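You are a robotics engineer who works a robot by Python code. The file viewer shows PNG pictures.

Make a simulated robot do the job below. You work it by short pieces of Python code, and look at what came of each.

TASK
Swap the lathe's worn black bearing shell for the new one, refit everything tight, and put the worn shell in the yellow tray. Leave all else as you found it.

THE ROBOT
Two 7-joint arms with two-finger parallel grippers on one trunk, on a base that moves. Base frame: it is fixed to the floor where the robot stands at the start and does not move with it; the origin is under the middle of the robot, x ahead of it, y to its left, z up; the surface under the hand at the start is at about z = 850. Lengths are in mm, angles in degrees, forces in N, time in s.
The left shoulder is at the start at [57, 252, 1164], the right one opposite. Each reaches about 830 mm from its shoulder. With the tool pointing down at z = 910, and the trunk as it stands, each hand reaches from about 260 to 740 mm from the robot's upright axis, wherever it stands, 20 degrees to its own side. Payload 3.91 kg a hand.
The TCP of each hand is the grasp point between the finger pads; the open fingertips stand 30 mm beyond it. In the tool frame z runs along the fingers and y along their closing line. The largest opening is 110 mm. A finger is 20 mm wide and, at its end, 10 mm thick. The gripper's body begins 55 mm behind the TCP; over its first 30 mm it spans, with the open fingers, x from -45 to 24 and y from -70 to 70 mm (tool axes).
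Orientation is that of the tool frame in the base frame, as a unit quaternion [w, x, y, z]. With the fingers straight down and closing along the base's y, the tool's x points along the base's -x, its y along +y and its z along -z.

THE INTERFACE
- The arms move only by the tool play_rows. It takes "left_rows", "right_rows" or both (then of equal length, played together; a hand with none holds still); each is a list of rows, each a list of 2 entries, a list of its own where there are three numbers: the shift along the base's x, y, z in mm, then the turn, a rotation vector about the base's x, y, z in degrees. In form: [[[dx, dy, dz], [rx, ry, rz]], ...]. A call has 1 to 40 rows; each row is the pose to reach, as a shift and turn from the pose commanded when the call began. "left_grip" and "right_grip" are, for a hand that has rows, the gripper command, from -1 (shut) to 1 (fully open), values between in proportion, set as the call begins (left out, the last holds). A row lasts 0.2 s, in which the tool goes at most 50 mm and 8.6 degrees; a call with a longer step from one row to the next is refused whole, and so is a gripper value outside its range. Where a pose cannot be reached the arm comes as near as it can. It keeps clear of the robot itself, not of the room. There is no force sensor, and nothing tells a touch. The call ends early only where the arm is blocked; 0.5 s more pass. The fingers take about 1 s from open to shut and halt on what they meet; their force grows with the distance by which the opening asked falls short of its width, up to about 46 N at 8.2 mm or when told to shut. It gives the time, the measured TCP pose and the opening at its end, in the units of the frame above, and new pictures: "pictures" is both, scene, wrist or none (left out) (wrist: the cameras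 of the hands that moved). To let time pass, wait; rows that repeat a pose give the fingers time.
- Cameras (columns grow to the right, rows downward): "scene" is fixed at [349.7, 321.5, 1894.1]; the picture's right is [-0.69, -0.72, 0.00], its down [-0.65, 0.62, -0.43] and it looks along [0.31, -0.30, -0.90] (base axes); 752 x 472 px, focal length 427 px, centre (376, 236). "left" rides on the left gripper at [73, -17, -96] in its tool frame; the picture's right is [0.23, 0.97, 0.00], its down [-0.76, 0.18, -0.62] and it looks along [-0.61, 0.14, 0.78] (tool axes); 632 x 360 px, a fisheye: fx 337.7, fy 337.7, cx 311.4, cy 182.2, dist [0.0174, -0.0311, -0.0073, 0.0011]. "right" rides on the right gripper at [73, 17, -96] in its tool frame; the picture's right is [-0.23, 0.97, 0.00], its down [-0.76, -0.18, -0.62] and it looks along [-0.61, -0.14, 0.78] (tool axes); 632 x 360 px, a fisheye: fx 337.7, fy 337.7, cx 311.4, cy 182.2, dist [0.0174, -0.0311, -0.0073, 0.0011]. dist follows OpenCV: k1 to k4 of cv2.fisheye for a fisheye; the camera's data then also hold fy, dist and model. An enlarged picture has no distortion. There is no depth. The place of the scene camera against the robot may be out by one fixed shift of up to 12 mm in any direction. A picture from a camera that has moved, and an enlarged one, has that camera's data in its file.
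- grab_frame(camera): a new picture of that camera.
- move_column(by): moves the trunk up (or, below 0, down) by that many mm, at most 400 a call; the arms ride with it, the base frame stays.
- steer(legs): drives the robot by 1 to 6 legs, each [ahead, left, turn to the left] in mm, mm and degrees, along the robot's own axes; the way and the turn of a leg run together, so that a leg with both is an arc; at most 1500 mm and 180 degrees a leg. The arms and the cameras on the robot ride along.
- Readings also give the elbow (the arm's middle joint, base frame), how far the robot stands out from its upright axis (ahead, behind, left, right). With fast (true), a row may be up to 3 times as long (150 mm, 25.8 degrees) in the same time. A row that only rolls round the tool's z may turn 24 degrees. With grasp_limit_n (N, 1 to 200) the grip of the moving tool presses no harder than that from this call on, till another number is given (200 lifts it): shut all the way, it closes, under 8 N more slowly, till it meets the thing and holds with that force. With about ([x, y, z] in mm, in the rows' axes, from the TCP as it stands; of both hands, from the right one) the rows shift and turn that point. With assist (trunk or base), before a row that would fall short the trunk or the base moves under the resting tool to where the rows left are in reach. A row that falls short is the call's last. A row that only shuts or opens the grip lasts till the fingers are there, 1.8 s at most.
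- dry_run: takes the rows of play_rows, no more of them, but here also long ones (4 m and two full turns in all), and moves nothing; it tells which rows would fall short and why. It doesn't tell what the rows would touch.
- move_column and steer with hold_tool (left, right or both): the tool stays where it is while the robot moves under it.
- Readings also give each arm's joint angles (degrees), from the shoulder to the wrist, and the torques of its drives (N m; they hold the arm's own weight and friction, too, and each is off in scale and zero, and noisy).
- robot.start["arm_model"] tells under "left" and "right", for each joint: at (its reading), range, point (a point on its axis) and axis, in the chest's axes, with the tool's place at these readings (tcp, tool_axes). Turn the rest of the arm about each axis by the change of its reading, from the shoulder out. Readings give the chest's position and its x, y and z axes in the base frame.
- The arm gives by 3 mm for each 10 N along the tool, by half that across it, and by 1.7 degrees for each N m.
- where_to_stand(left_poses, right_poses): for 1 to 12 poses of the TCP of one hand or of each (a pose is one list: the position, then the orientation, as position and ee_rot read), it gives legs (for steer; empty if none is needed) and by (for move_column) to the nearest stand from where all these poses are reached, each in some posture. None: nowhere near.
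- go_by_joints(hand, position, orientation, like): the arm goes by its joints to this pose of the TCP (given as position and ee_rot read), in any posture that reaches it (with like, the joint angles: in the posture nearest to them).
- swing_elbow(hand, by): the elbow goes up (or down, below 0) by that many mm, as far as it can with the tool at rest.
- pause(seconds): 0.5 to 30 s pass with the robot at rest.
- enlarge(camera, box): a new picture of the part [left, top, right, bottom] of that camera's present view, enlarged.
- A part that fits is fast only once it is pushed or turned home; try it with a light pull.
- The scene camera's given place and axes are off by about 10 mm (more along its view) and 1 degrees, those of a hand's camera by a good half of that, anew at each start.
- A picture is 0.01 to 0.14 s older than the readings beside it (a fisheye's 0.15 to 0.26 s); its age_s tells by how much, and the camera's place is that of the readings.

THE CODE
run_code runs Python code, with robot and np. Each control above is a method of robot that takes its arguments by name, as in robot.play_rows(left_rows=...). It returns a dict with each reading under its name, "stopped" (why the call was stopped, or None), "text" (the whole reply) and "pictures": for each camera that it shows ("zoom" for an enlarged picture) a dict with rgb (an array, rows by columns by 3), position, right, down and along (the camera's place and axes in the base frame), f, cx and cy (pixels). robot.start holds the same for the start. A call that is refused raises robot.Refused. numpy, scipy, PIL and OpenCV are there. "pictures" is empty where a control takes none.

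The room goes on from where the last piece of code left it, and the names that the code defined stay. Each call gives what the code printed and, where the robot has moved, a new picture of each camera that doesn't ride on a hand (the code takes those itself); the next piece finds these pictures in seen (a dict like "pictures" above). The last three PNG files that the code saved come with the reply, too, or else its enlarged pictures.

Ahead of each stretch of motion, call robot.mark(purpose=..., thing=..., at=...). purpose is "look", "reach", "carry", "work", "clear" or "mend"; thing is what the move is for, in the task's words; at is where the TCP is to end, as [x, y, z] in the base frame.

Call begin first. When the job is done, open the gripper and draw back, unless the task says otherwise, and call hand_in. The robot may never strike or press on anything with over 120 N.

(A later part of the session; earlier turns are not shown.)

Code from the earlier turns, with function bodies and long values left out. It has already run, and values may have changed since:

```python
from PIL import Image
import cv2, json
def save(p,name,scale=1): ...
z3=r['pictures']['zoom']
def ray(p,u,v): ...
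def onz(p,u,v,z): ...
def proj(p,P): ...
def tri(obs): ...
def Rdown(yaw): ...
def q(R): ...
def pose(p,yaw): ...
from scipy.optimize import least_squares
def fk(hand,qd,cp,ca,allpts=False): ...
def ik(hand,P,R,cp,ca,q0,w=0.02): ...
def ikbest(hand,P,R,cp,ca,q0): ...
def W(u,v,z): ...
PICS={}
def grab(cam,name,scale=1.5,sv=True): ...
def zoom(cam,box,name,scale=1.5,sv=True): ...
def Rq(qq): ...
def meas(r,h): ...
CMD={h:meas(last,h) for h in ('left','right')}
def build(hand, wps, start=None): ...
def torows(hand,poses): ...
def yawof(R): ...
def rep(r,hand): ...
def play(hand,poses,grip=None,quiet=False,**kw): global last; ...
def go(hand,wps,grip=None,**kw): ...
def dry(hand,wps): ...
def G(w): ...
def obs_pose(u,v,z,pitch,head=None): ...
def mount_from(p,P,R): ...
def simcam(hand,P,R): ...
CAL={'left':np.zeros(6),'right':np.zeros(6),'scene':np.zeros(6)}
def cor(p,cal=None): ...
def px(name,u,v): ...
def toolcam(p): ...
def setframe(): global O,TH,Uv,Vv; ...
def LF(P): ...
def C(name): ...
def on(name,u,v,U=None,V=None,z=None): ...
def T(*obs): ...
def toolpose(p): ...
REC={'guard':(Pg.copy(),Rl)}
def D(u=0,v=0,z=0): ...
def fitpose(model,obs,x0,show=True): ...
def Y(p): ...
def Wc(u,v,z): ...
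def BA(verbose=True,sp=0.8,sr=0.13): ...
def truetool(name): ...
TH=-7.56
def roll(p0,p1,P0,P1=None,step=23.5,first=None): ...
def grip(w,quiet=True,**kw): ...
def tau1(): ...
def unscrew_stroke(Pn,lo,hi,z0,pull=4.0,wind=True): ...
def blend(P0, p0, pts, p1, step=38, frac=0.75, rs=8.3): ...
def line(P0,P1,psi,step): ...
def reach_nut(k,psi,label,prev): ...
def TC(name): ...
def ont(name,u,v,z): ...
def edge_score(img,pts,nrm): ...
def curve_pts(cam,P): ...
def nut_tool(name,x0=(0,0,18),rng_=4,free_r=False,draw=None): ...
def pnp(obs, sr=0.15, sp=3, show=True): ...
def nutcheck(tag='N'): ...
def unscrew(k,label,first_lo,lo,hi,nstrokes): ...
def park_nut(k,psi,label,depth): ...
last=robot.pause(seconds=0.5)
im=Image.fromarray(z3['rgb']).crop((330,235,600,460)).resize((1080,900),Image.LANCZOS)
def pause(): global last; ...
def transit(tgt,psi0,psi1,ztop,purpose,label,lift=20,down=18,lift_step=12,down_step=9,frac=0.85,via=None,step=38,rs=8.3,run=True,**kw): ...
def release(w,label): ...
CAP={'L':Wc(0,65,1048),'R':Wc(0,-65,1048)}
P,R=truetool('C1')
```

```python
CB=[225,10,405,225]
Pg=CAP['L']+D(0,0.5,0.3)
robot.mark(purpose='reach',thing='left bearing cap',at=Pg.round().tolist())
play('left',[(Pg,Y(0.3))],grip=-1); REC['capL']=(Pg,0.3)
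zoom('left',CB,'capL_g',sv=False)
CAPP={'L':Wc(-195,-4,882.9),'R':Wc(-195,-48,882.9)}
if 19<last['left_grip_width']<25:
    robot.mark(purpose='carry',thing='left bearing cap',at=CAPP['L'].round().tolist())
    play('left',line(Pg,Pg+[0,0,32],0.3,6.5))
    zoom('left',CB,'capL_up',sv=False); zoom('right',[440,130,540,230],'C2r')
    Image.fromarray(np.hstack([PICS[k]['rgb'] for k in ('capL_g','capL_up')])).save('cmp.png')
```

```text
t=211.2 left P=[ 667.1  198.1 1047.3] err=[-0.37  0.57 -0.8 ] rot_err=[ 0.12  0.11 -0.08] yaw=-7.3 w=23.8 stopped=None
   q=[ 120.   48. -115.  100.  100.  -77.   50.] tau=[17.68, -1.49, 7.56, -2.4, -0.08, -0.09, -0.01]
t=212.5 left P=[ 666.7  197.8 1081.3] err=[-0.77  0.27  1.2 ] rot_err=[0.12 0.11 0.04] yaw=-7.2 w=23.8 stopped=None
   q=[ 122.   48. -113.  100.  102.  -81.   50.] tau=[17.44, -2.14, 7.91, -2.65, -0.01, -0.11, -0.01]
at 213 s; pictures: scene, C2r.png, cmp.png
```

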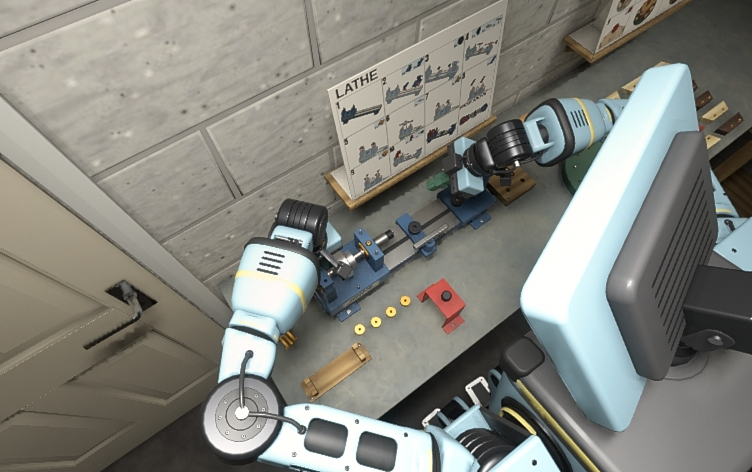

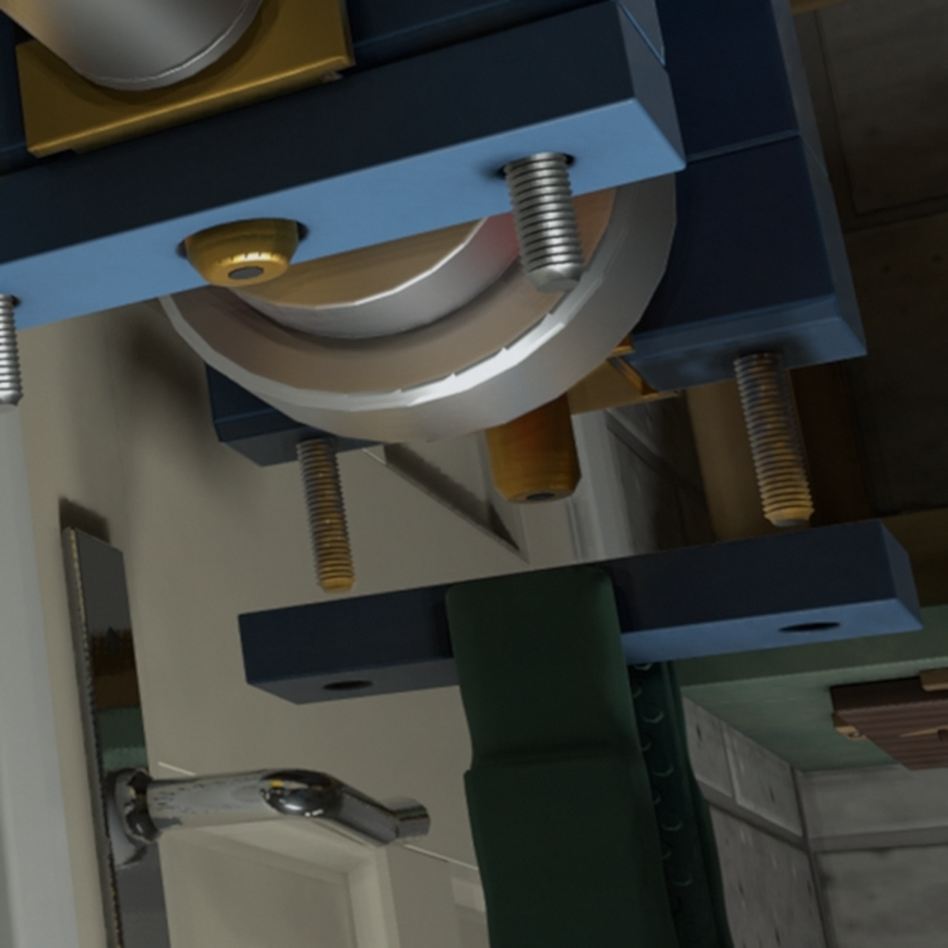

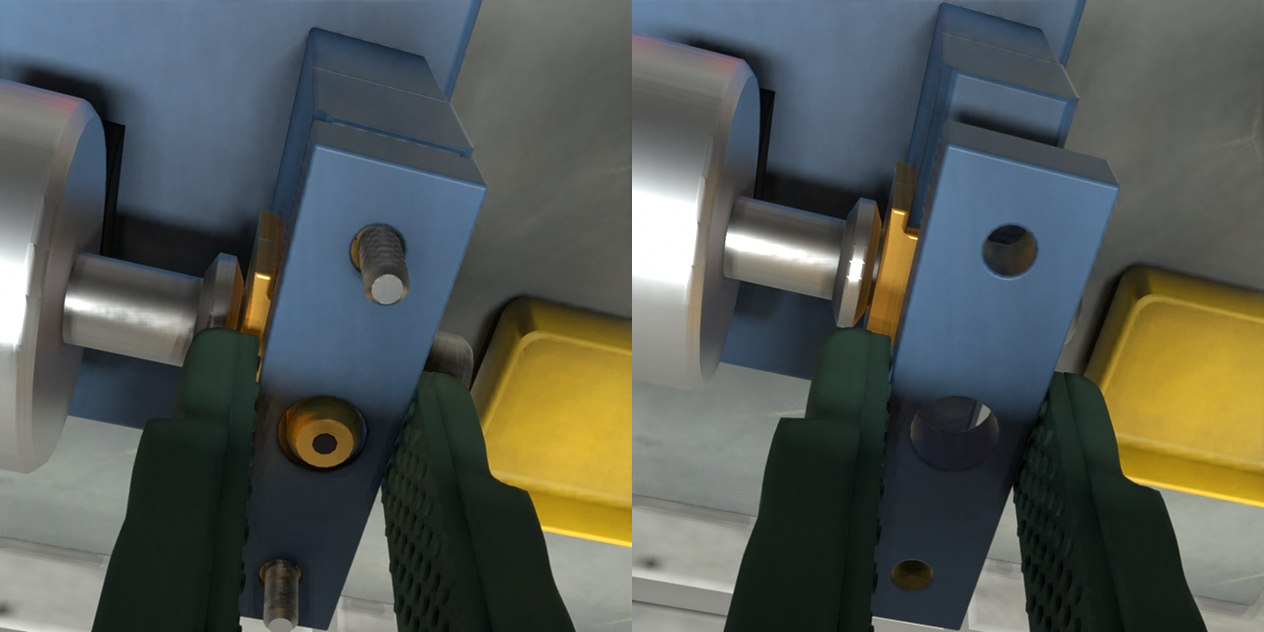

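```python
def move(pts,psi0,psi1,purpose,label,lift=0,down=16,lift_step=12,down_step=8,frac=0.85,step=38,rs=8.3,run=True,tail=None,**kw):
    # straight lift, rounded path through pts[:-1], straight descent onto pts[-1]
    Pc=CMD['left'][0]; tgt=np.array(pts[-1],float)
    poses=line(Pc,Pc+[0,0,lift],psi0,lift_step) if lift else []
    poses+=blend(Pc+[0,0,lift],psi0,list(pts[:-1])+[tgt+[0,0,down]],psi1,frac=frac,step=step,rs=rs)
    if down: poses+=line(tgt+[0,0,down],tgt,psi1,down_step)
    t=robot.dry_run(left_rows=torows('left',poses))['text']
    if 'short' in t or not run: print(len(poses),t); return False
    robot.mark(purpose=purpose,thing=label,at=tgt.round().tolist())
    play('left',poses,**kw); return not last['stopped']
def over(P,z): return np.array([P[0],P[1],z],float)
ok=move([over(Pg,1098),Wc(-105,40,1098),over(CAPP['L'],980),CAPP['L']],0.3,0,'carry','left bearing cap',down=12,down_step=4)
pause(); zoom('left',CB,'capL_p')
if ok and abs(last['left_position'][2]-CAPP['L'][2])<2.5:
    release(35,'left bearing cap'); pause(); zoom('left',CB,'capL_rel',sv=False)
    move([over(CAPP['L'],980),Wc(-90,-50,1098),over(CAP['R'],1098),CAP['R']],0,0.3,'reach','right bearing cap',lift=15)
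    pause(); zoom('left',CB,'C3')
```

```text
t=216.0 left P=[465.6 154.6 882.1] err=[ 0.58  0.31 -0.6 ] rot_err=[0.13 0.22 0.22] yaw=-7.3 w=23.8 stopped=None
   q=[  99.   46. -124.  132.   63.  -66.   94.] tau=[12.99, -0.07, 5.21, 1.71, -0.01, 0.09, -0.03]
t=221.2 left P=[ 651.9   68.7 1045.8] err=[ 1.6   0.53 -2.  ] rot_err=[-0.11  0.12 -0.08] yaw=-7.3 w=34.4 stopped=None
   q=[ 113.   31. -107.   96.   99.  -78.   64.] tau=[19.53, 0.14, 7.89, -1.75, 0.0, -0.17, 0.04]
at 222 s; pictures: scene, capL_p.png, C3.png
```

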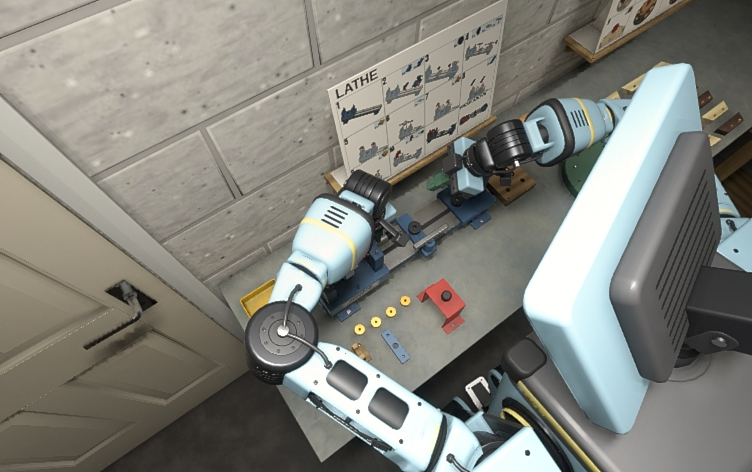

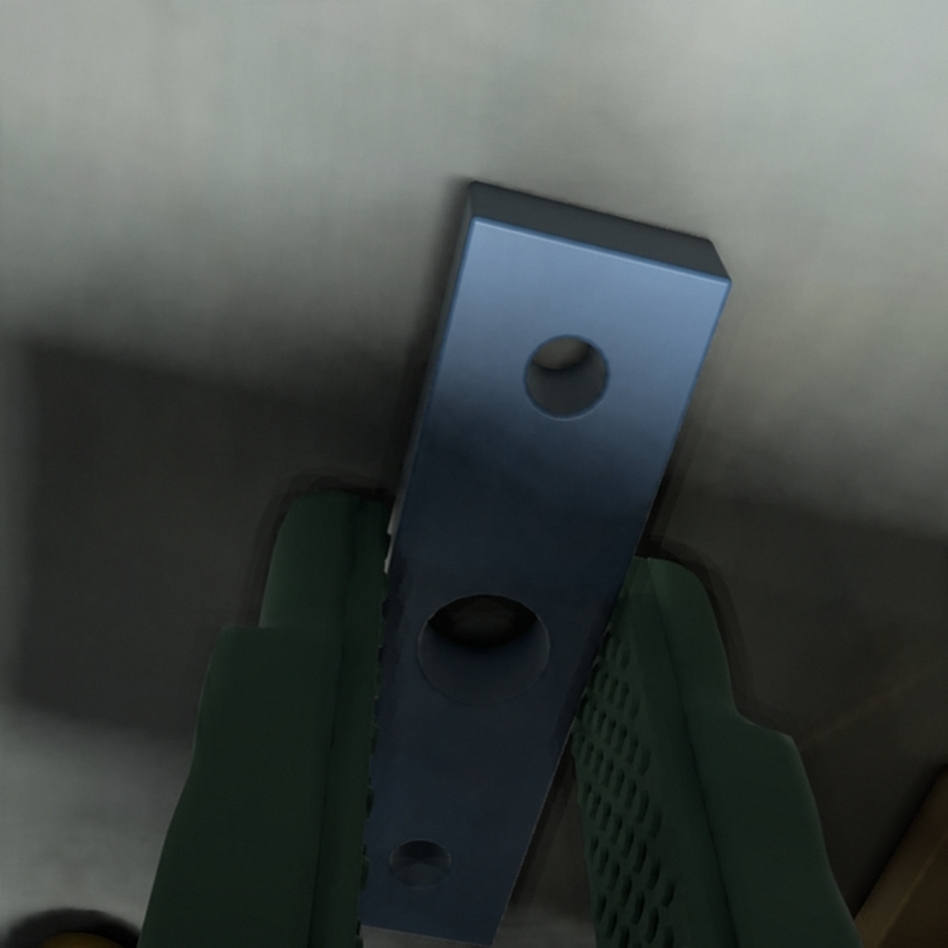

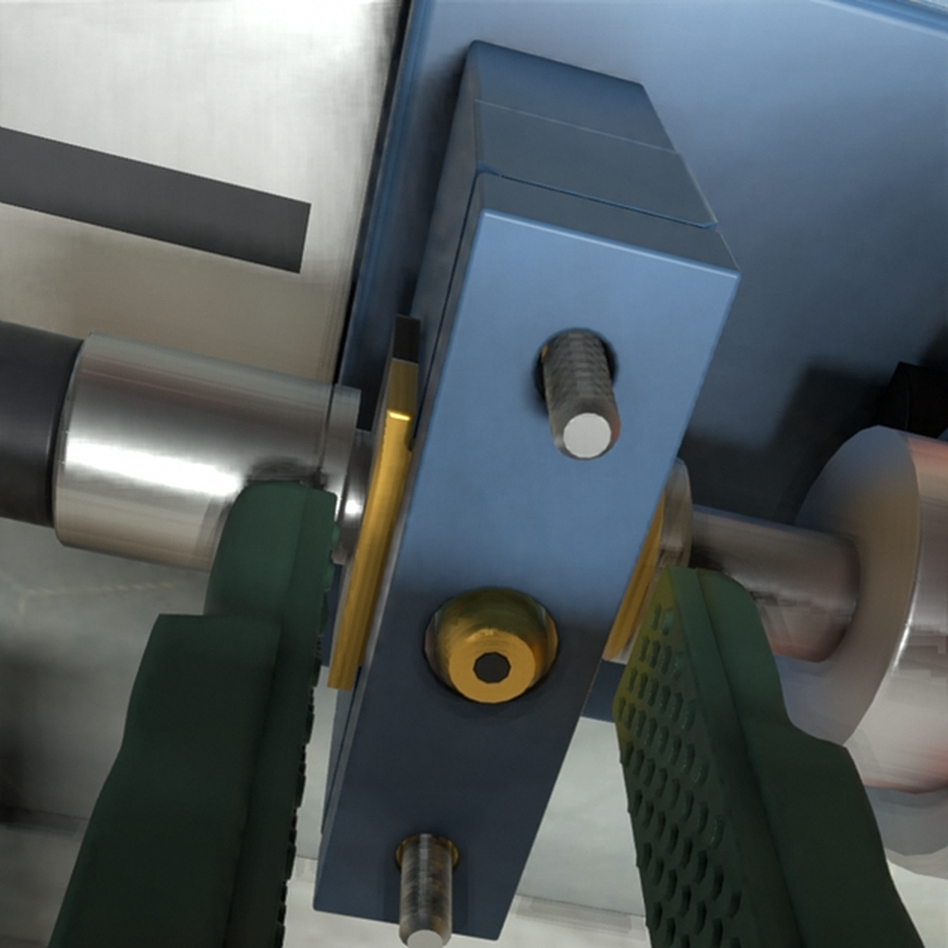

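```python
pnp([('C3',(-42.4,-76.7,1026.3),482,210),('C3',(-42.4,-53.3,1026.3),741,273),('C3',(42.4,-76.7,1026.3),314,909),('C3',(42.4,-53.3,1026.3),498,940),('C3',(0,-65,1030.6),491,667),('C3',(-31,-65,1040.4),588,434),('C3',(-42.4,-76.7,951),472,41)])
P,R=truetool('C3'); print(P-CMD['left'][0],LF(P),yawof(R)-TH,R.as_matrix()[:2,2]*57.3)
Pg=CAP['R']+D(0,0.6,0.3)
robot.mark(purpose='reach',thing='right bearing cap',at=Pg.round().tolist())
play('left',[(Pg,Y(0.2))],grip=-1); REC['capR']=(Pg,0.2)
zoom('left',CB,'capR_g',sv=False)
if 19<last['left_grip_width']<25:
    ok=move([over(Pg,1098),Wc(-105,-56,1098),over(CAPP['R'],980),CAPP['R']],0.2,0,'carry','right bearing cap',lift=32,lift_step=6.5,down=12,down_step=4)
    pause(); zoom('left',CB,'capR_p')
    if ok and abs(last['left_position'][2]-CAPP['R'][2])<2.5:
        release(35,'right bearing cap'); pause(); zoom('left',CB,'capR_rel',sv=False)
        SH={'L':Wc(0,65.5,1048),'R':Wc(0,-64.5,1048)}
        move([over(CAPP['R'],980),Wc(-90,30,1095),over(SH['L'],1095),SH['L']],0,0.3,'reach','left upper shell',lift=15)
        pause(); zoom('left',CB,'U1')
```

```text
res [ 0.  -0.  -0.3  1.1 -0.1  0.  -0.1  0.   0.9  0.6 -0.2 -1.3  0.  -0.4] e [-0.09  1.47 -0.44  0.    0.    0.01]
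[ 1.42 -0.45 -0.35] [   0.71  -65.57 1047.45] 0.11899812035049795 [-0.16  0.  ]
t=222.2 left P=[ 650.3   67.7 1048. ] err=[-0.08 -1.06 -0.1 ] rot_err=[-0.11  0.01  0.02] yaw=-7.3 w=23.8 stopped=None
   q=[ 113.   31. -107.   96.   99.  -78.   64.] tau=[19.13, -0.27, 7.23, -2.15, -0.1, -0.08, -0.06]
t=226.4 left P=[460.1 110.9 883.4] err=[0.87 0.23 0.7 ] rot_err=[-0.11  0.01  0.22] yaw=-7.3 w=23.8 stopped=None
   q=[  98.   37. -122.  129.   64.  -66.  100.] tau=[14.12, -0.33, 5.92, 1.73, -0.14, -0.01, 0.04]
t=231.8 left P=[ 667.9  196.6 1046.8] err=[ 0.43 -0.93 -1.  ] rot_err=[0.02 0.34 0.04] yaw=-7.2 w=34.4 stopped=None
   q=[ 117.   48. -112.  100.   98.  -78.   51.] tau=[17.57, -1.96, 7.37, -1.41, -0.13, 0.01, 0.01]
at 232 s; pictures: scene, capR_p.png, U1.png
```

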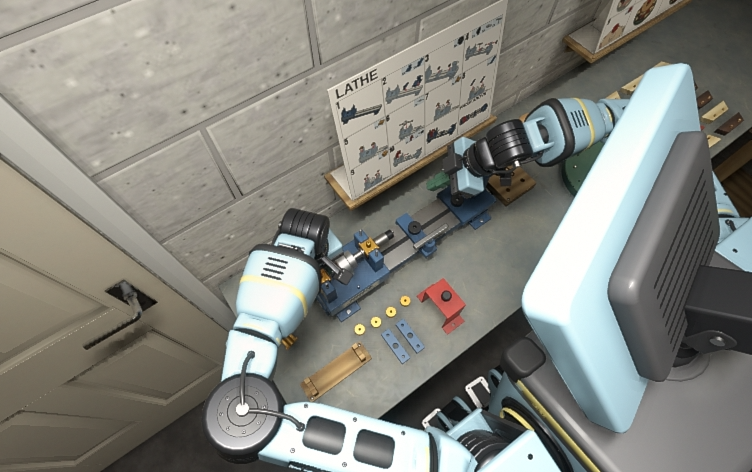

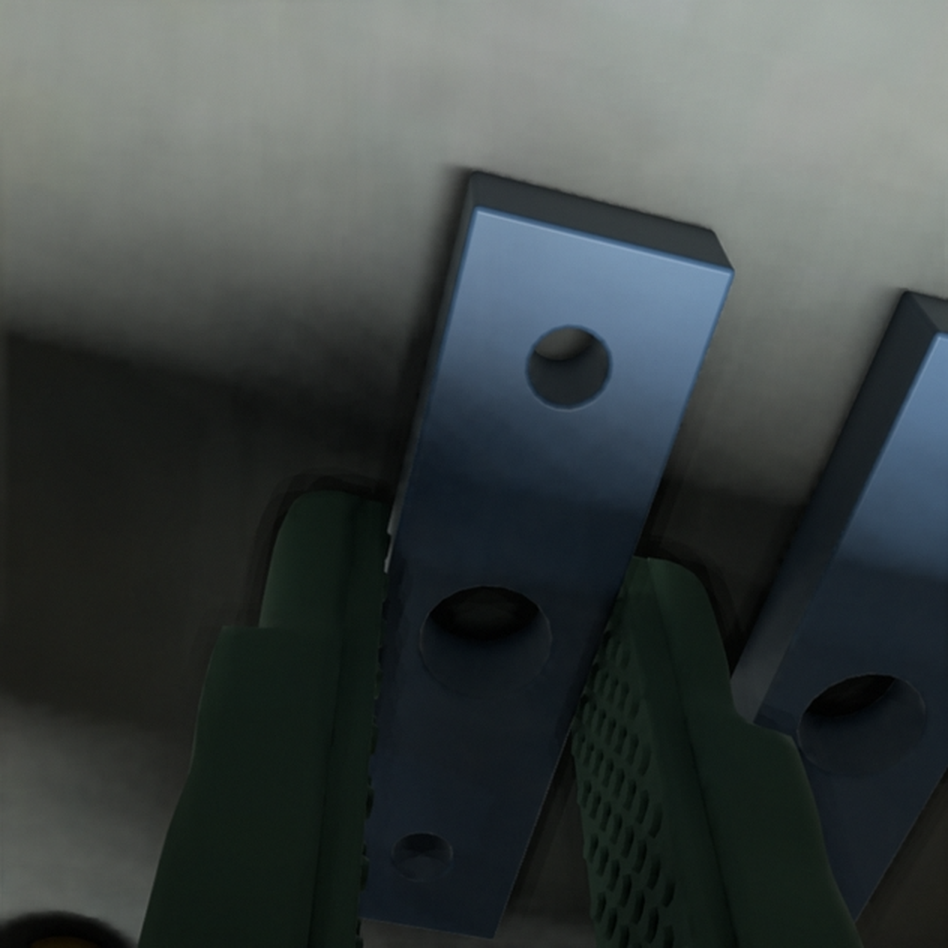

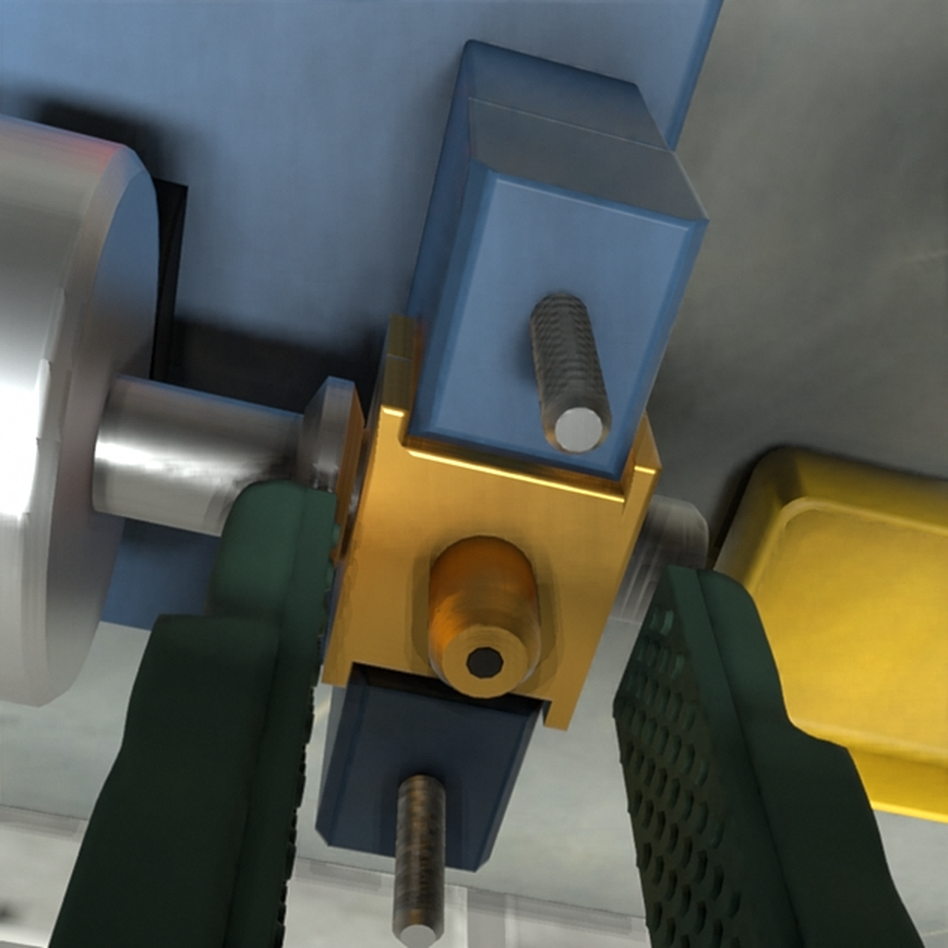

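```python
pnp([('U1',(0,65,1030.6),485,662),('U1',(-31,65,1040.4),579,429),('U1',(31,65,1040.4),417,937),('U1',(-42.4,53.3,951),468,40),('U1',(-42.4,76.7,951),637,83)])
P,R=truetool('U1'); print(P-CMD['left'][0],LF(P),yawof(R)-TH,R.as_matrix()[:2,2]*57.3)
print('shell top corners',[on('U1',*uv,z=1014.8) for uv in [(382,409),(661,469),(323,683),(566,729),(409,449),(624,497)]])
print('horn',[on('U1',*uv,z=1012.5) for uv in [(409,436),(617,478),(490,172),(707,220)]])
SB=[225,10,405,225]
Pg=SH['L']+D(-0.3,0,0)
robot.mark(purpose='reach',thing='left upper shell',at=Pg.round().tolist())
play('left',[(Pg,Y(0.3))],grip=-1); REC['shL']=(Pg,0.3)
pause(); zoom('left',SB,'shL_g',sv=False)
SHP={'L':Wc(-92,215,897.5),'R':Wc(-92,160,897.5)}
if 7<last['left_grip_width']<13:
    robot.mark(purpose='carry',thing='left upper shell',at=SHP['L'].round().tolist())
    ok=move([over(Pg,1108),Wc(-50,140,1100),over(SHP['L'],980),SHP['L']],0.3,0,'carry','left upper shell',lift=30,lift_step=6,down=12,down_step=4)
    pause(); zoom('left',SB,'shL_p',sv=False)
    Image.fromarray(np.hstack([PICS[k]['rgb'] for k in ('shL_g','shL_p')])).save('cmp.png'); grab('left','L11')
```

```text
res [-0.2  0.5 -0.2 -0.9  0.2 -0.1 -0.7 -0.6  1.   2. ] e [-0.01 -0.28 -0.27 -0.16  0.02  0.04]
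[ 1.25 -0.2   0.63] [   0.5    65.16 1048.43] 0.312187880053326 [-0.17  0.02]
shell top corners [array([ -17.77,   49.8 , 1014.8 ]), array([ -18.18,   79.99, 1014.8 ]), array([  17.39,   49.92, 1014.8 ]), array([  17.14,   79.95, 1014.8 ]), array([ -14.11,   53.46, 1014.8 ]), array([ -14.14,   77.18, 1014.8 ])]
horn [array([ -14.5 ,   53.31, 1012.5 ]), array([ -15.07,   76.32, 1012.5 ]), array([ -42.13,   55.05, 1012.5 ]), array([ -42.84,   76.44, 1012.5 ])]
t=233.1 left P=[ 667.8  197.1 1047.2] err=[ 0.63 -0.47 -0.6 ] rot_err=[-0.1   0.24  0.04] yaw=-7.2 w=10.9 stopped=None
   q=[ 117.   48. -111.  100.   98.  -79.   51.] tau=[17.13, -1.24, 7.1, -1.58, 0.05, -0.36, -0.03]
t=238.7 left P=[596.3 358.4 898.6] err=[0.36 0.56 1.3 ] rot_err=[-0.1   0.24 -0.01] yaw=-7.6 w=10.9 stopped=None
   q=[ 106.   72. -123.  107.   82.  -62.   38.] tau=[10.82, -1.25, 6.71, -0.27, -0.01, 0.17, -0.1]
at 239 s; pictures: scene, cmp.png, L11.png
```

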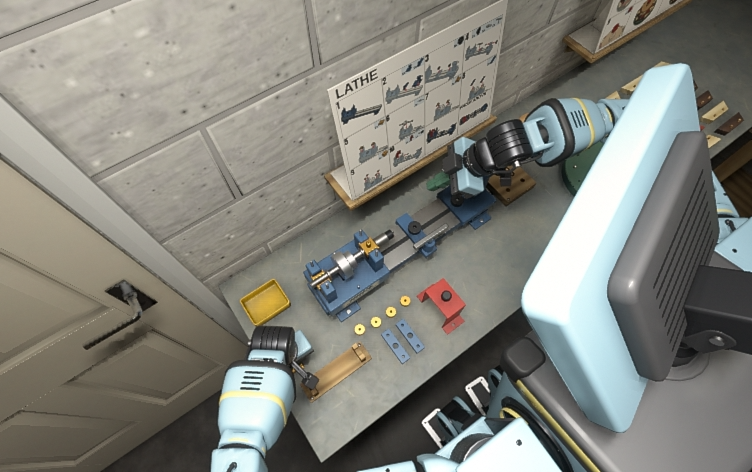

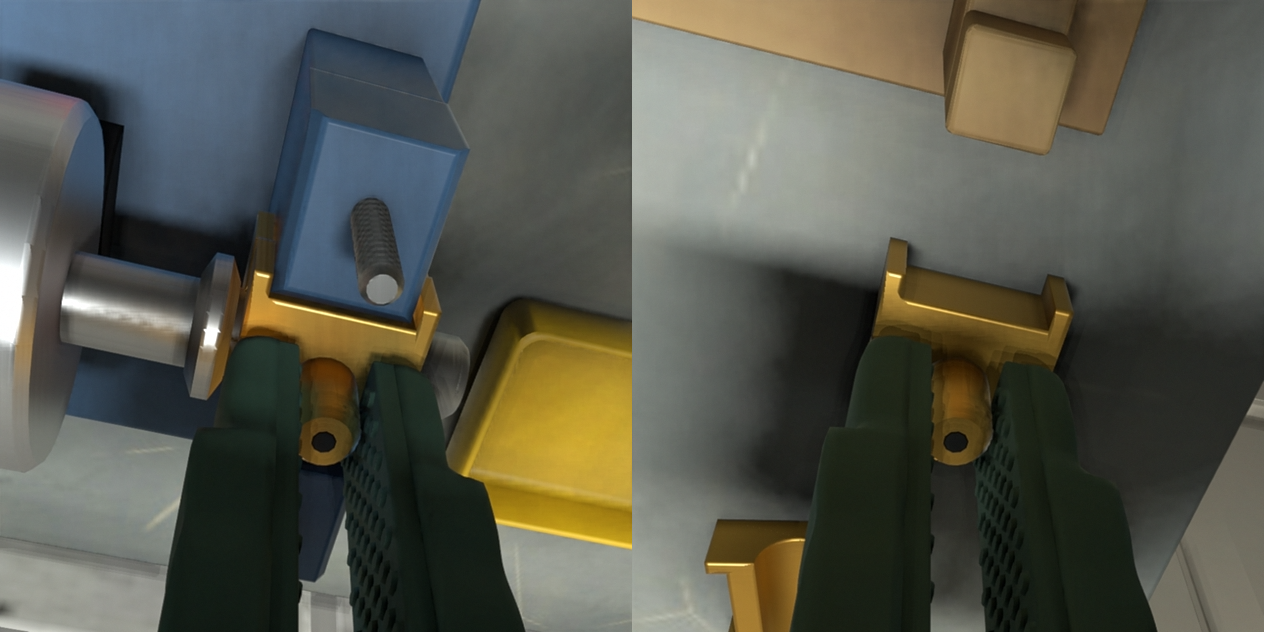

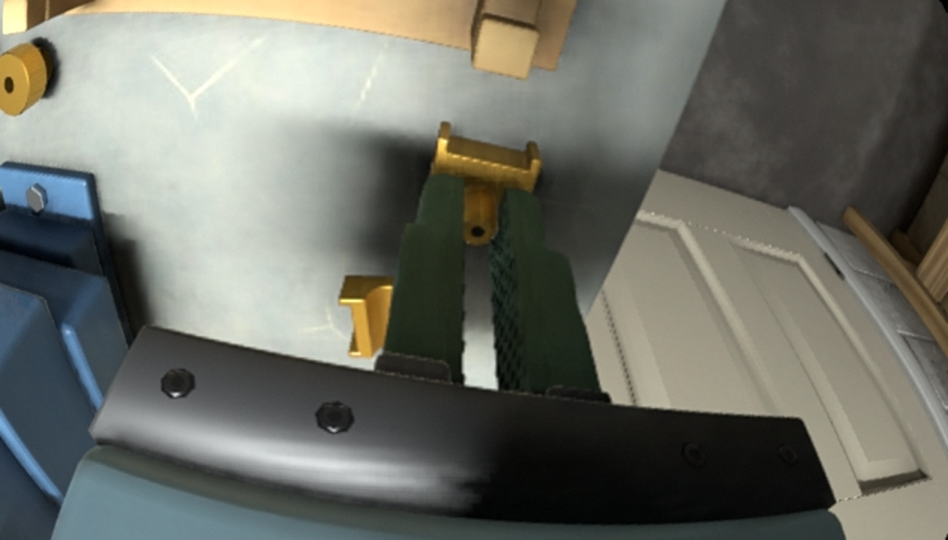

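```python
release(26,'left upper shell'); pause(); zoom('left',SB,'shL_rel',sv=False)
SH['R']=Wc(-0.8,-64.5,1048)
move([over(SHP['L'],980),Wc(-70,130,1095),over(SH['R'],1095),SH['R']],0,0.2,'reach','right upper shell',lift=18)
pause(); zoom('left',SB,'U2',sv=False)
Pg=SH['R']
play('left',[(Pg,Y(0.2))],grip=-1); REC['shR']=(Pg,0.2)
pause(); zoom('left',SB,'shR_g',sv=False)
if 7<last['left_grip_width']<13:
    ok=move([over(Pg,1110),Wc(-45,10,1110),Wc(-88,125,1085),over(SHP['R'],975),SHP['R']],0.2,0,'carry','right upper shell',lift=30,lift_step=6,down=12,down_step=4)
    pause(); zoom('left',SB,'shR_p',sv=False)
    Image.fromarray(np.hstack([PICS[k]['rgb'] for k in ('U2','shR_g','shR_p')])).save('cmp.png'); grab('left','L12')
    zoom('scene',[300,225,400,300],'S7')
```

```text
t=244.3 left P=[ 649.8   69.7 1048.4] err=[0.23 0.93 0.6 ] rot_err=[-0.1   0.24 -0.32] yaw=-7.7 w=26.0 stopped=None
   q=[ 114.   31. -108.   96.  100.  -78.   64.] tau=[19.11, 0.07, 7.12, -1.81, -0.05, 0.04, 0.03]
t=245.4 left P=[ 649.6   69.4 1048.4] err=[0.03 0.63 0.6 ] rot_err=[-0.1   0.24  0.14] yaw=-7.2 w=10.7 stopped=None
   q=[ 114.   31. -108.   96.  100.  -78.   64.] tau=[19.26, 0.45, 7.33, -2.33, -0.17, -0.17, 0.04]
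t=252.0 left P=[588.5 302.9 897.8] err=[-0.2  -0.41  0.5 ] rot_err=[ 0.22 -0.13 -0.12] yaw=-7.7 w=10.7 stopped=None
   q=[ 105.   66. -122.  112.   80.  -63.   49.] tau=[12.08, -0.39, 6.37, 0.2, -0.24, 0.15, 0.08]
at 252 s; pictures: scene, cmp.png, L12.png, S7.png
```

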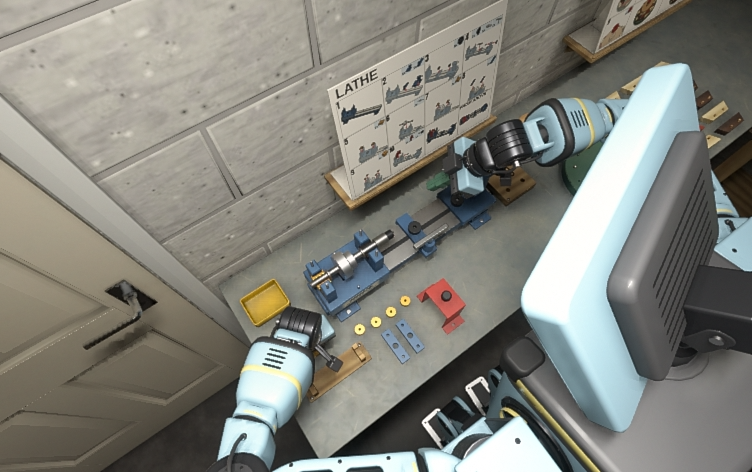

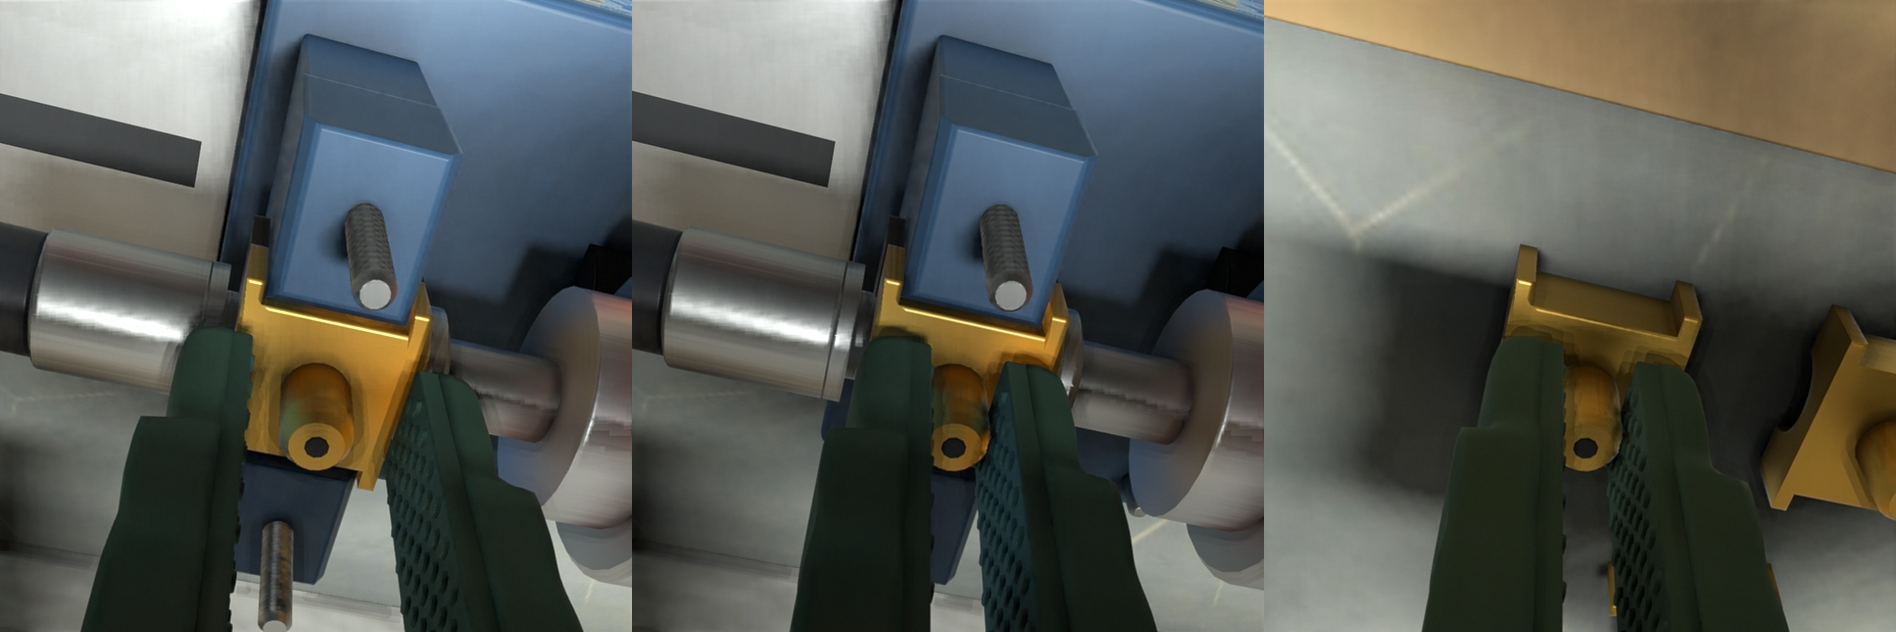

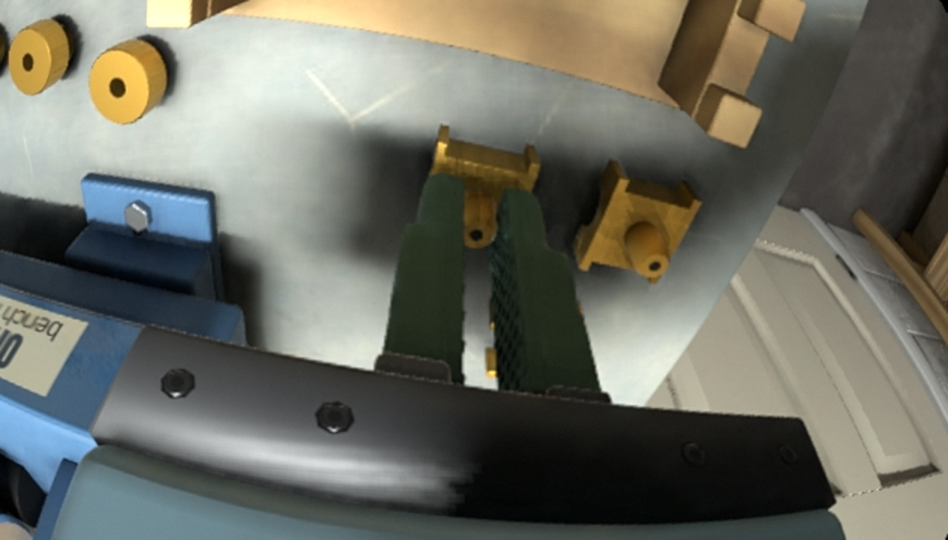

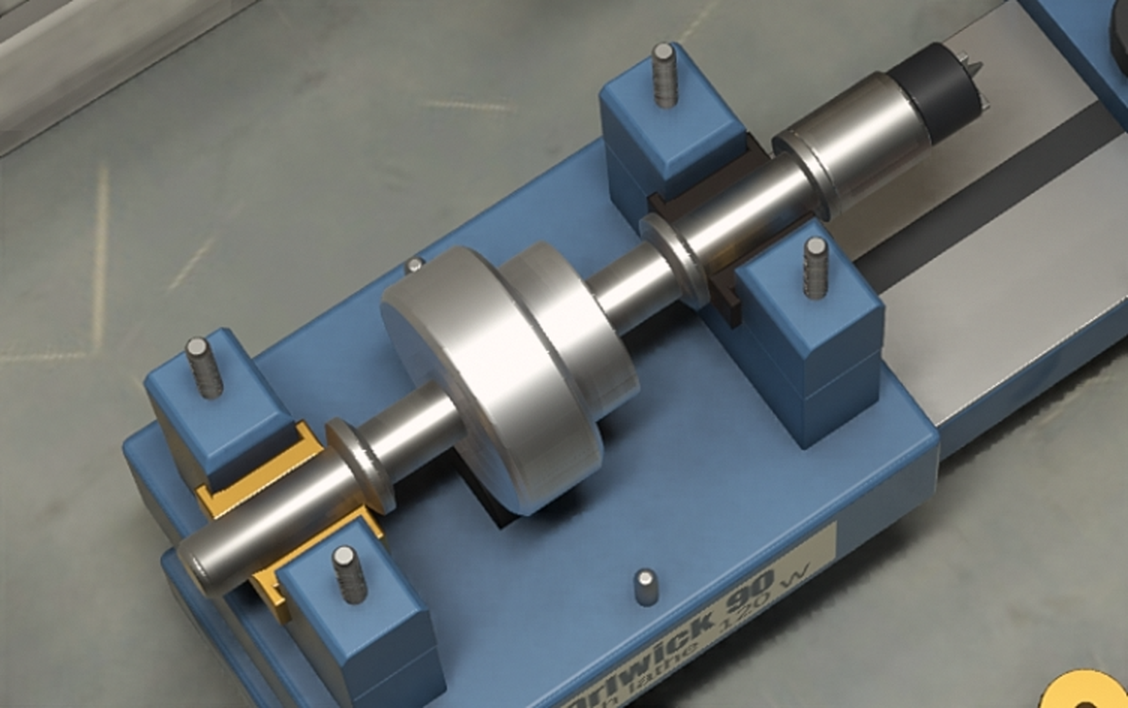

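```python
zoom('left',[430,0,545,110],'L12a')
def overlay(name,curves,out,scale=1.5,col=(0,255,0)):
    im=np.array(Image.fromarray(PICS[name]['rgb']).resize((int(PICS[name]['rgb'].shape[1]*scale),int(PICS[name]['rgb'].shape[0]*scale)),Image.LANCZOS))
    for c in curves:
        u=(np.atleast_2d(proj(C(name),c))+.5)*scale-.5
        for p in u: cv2.circle(im,(int(round(p[0])),int(round(p[1]))),1,col,-1)
    Image.fromarray(im).save(out)
def ring(v,r,u0=0,z0=1000.3,n=70): return np.array([W(u0+r*np.cos(a),v,z0+r*np.sin(a)) for a in np.linspace(0,2*np.pi,n,endpoint=False)])
# scene picture: refine its pose on the studs
e=least_squares(lambda e:np.r_[np.concatenate([proj(cor(PICS['S7'],{'scene':CAL['scene']+e}),W(*X))-np.array(px('S7',u,v)) for X,u,v in [((31,65,1040.4),197,346),((-31,65,1040.4),344,554),((31,-65,1040.4),663,51),((-31,-65,1040.4),816,244),((-51,0,963.5),645,577),((51,0,963.5),415,264)]]),e[:3]/3,e[3:]/0.1],np.zeros(6)); print(e.x,e.fun[:12].round(1))
overlay('S7',[ring(21,29),ring(19,31),ring(-3,31),ring(-5,22),ring(-21,22),ring(-21,8),ring(21,8),ring(92,7),ring(-82,12.5),ring(-117,12.5)],'a.png')
overlay('L7',[ring(21,29),ring(19,31),ring(-3,31),ring(-5,22),ring(-21,22),ring(-21,8),ring(-82,12.5),ring(-117,12.5)],'b.png',2.5)
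```

```text
[-0.45  1.05 -0.63  0.02  0.03  0.04] [-0.2 -0.2 -0.6  0.5  0.3 -0.2 -0.3  0.9  0.3 -0.5  0.6 -0.5]
at 252 s; pictures: L12a.png, a.png, b.png
```

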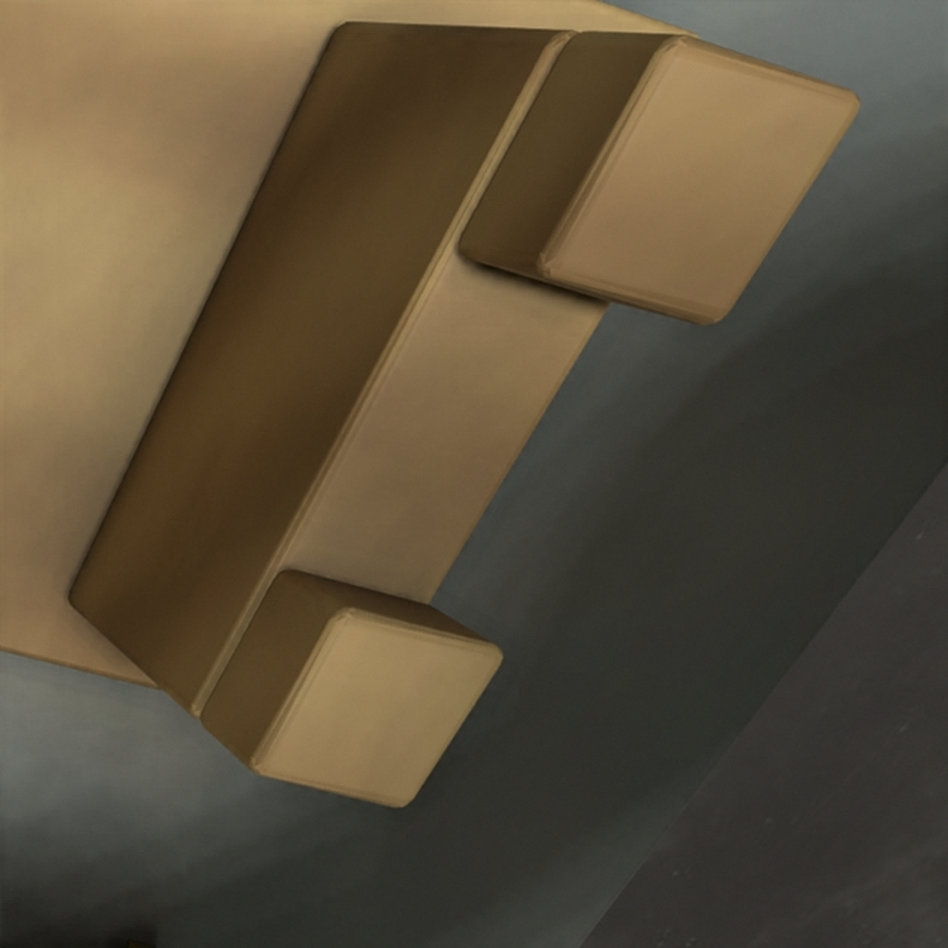

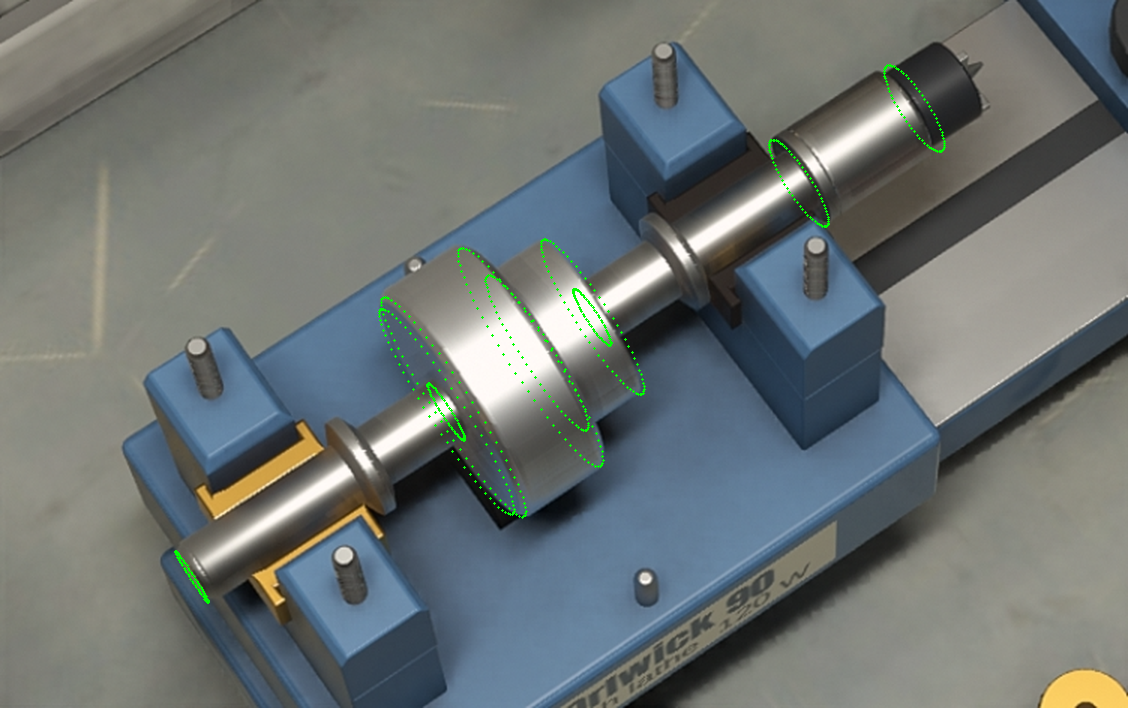

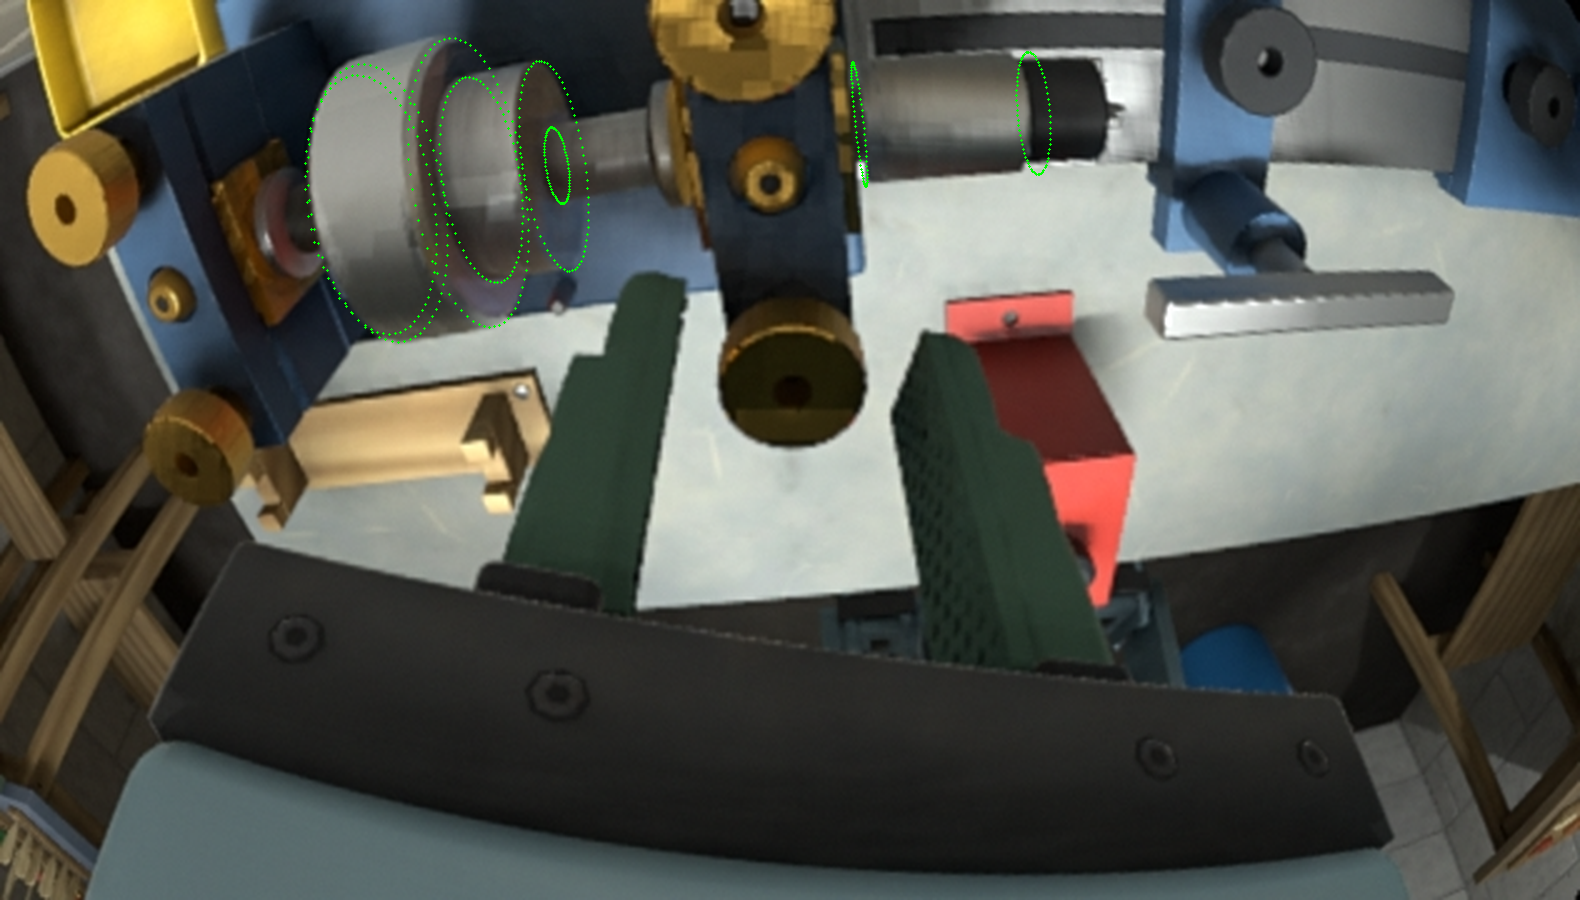

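```python
def cr(u,v): return ('z3',330+(u+.5)/4-.5,235+(v+.5)/4-.5)
for nm,a,b in [('L near inner -V',('L12a',541,272),cr(249,664)),('L near inner +V',('L12a',718,324),cr(193,704)),('L far inner -V',('L12a',345,608),cr(194,571)),('L far inner +V',('L12a',503,650),cr(138,611)),
 ('R near inner -V',('L10b',535,498),cr(877,211)),('R near inner +V',('L10b',697,542),cr(824,251)),('R far inner -V',('L10b',396,758),cr(812,122)),('R far inner +V',('L10b',542,792),cr(760,163))]:
    print(nm,T(a,b),on(*a,z=895.3))
print('floor',on('L12a',460,250,V=201.8),on('L12a',282,571,V=201.8),on('L10b',485,453,V=71.5),on('L10b',360,702,V=71.5))
release(26,'right upper shell'); pause(); zoom('left',SB,'shR_rel',sv=False)
SP=Wc(-0.4,0.3,1041)
move([over(SHP['R'],980),Wc(-80,110,1095),over(SP,1095),SP],0,0.2,'reach','spindle',lift=18,down=24,grip=G(56))
pause(); grab('left','SP0'); zoom('left',[150,0,480,230],'SP1')
```

```text
L near inner -V (array([-168.76,  202.35,  892.36]), [0.14, 0.14]) [-168.56  200.57  895.3 ]
L near inner +V (array([-168.8 ,  213.51,  892.78]), [0.12, 0.12]) [-168.63  211.71  895.3 ]
L far inner -V (array([-150.35,  201.95,  892.85]), [0.23, 0.23]) [-150.5   200.46  895.3 ]
L far inner +V (array([-150.34,  213.23,  892.86]), [0.24, 0.24]) [-150.48  211.48  895.3 ]
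R near inner -V (array([-169.03,   71.71,  894.82]), [0.3, 0.3]) [-168.82   71.45  895.3 ]
R near inner +V (array([-169.04,   83.21,  894.57]), [0.49, 0.49]) [-168.71   82.75  895.3 ]
R far inner -V (array([-149.74,   72.23,  893.66]), [0.09, 0.09]) [-150.51   71.36  895.3 ]
R far inner +V (array([-149.97,   83.7 ,  893.61]), [0.24, 0.24]) [-150.44   82.54  895.3 ]
floor [-168.69  201.8   884.64] [-149.96  201.8   884.37] [-168.79   71.5   886.43] [-150.36   71.5   886.33]
t=257.2 left P=[ 658.3  133.  1040. ] err=[-0.19  0.05 -0.8 ] rot_err=[ 0.23 -0.01 -0.32] yaw=-7.7 w=55.6 stopped=None
   q=[ 114.   40. -110.   99.   98.  -77.   58.] tau=[19.48, -0.8, 7.72, -1.36, -0.11, 0.07, 0.03]
at 258 s; pictures: scene, SP0.png, SP1.png
```

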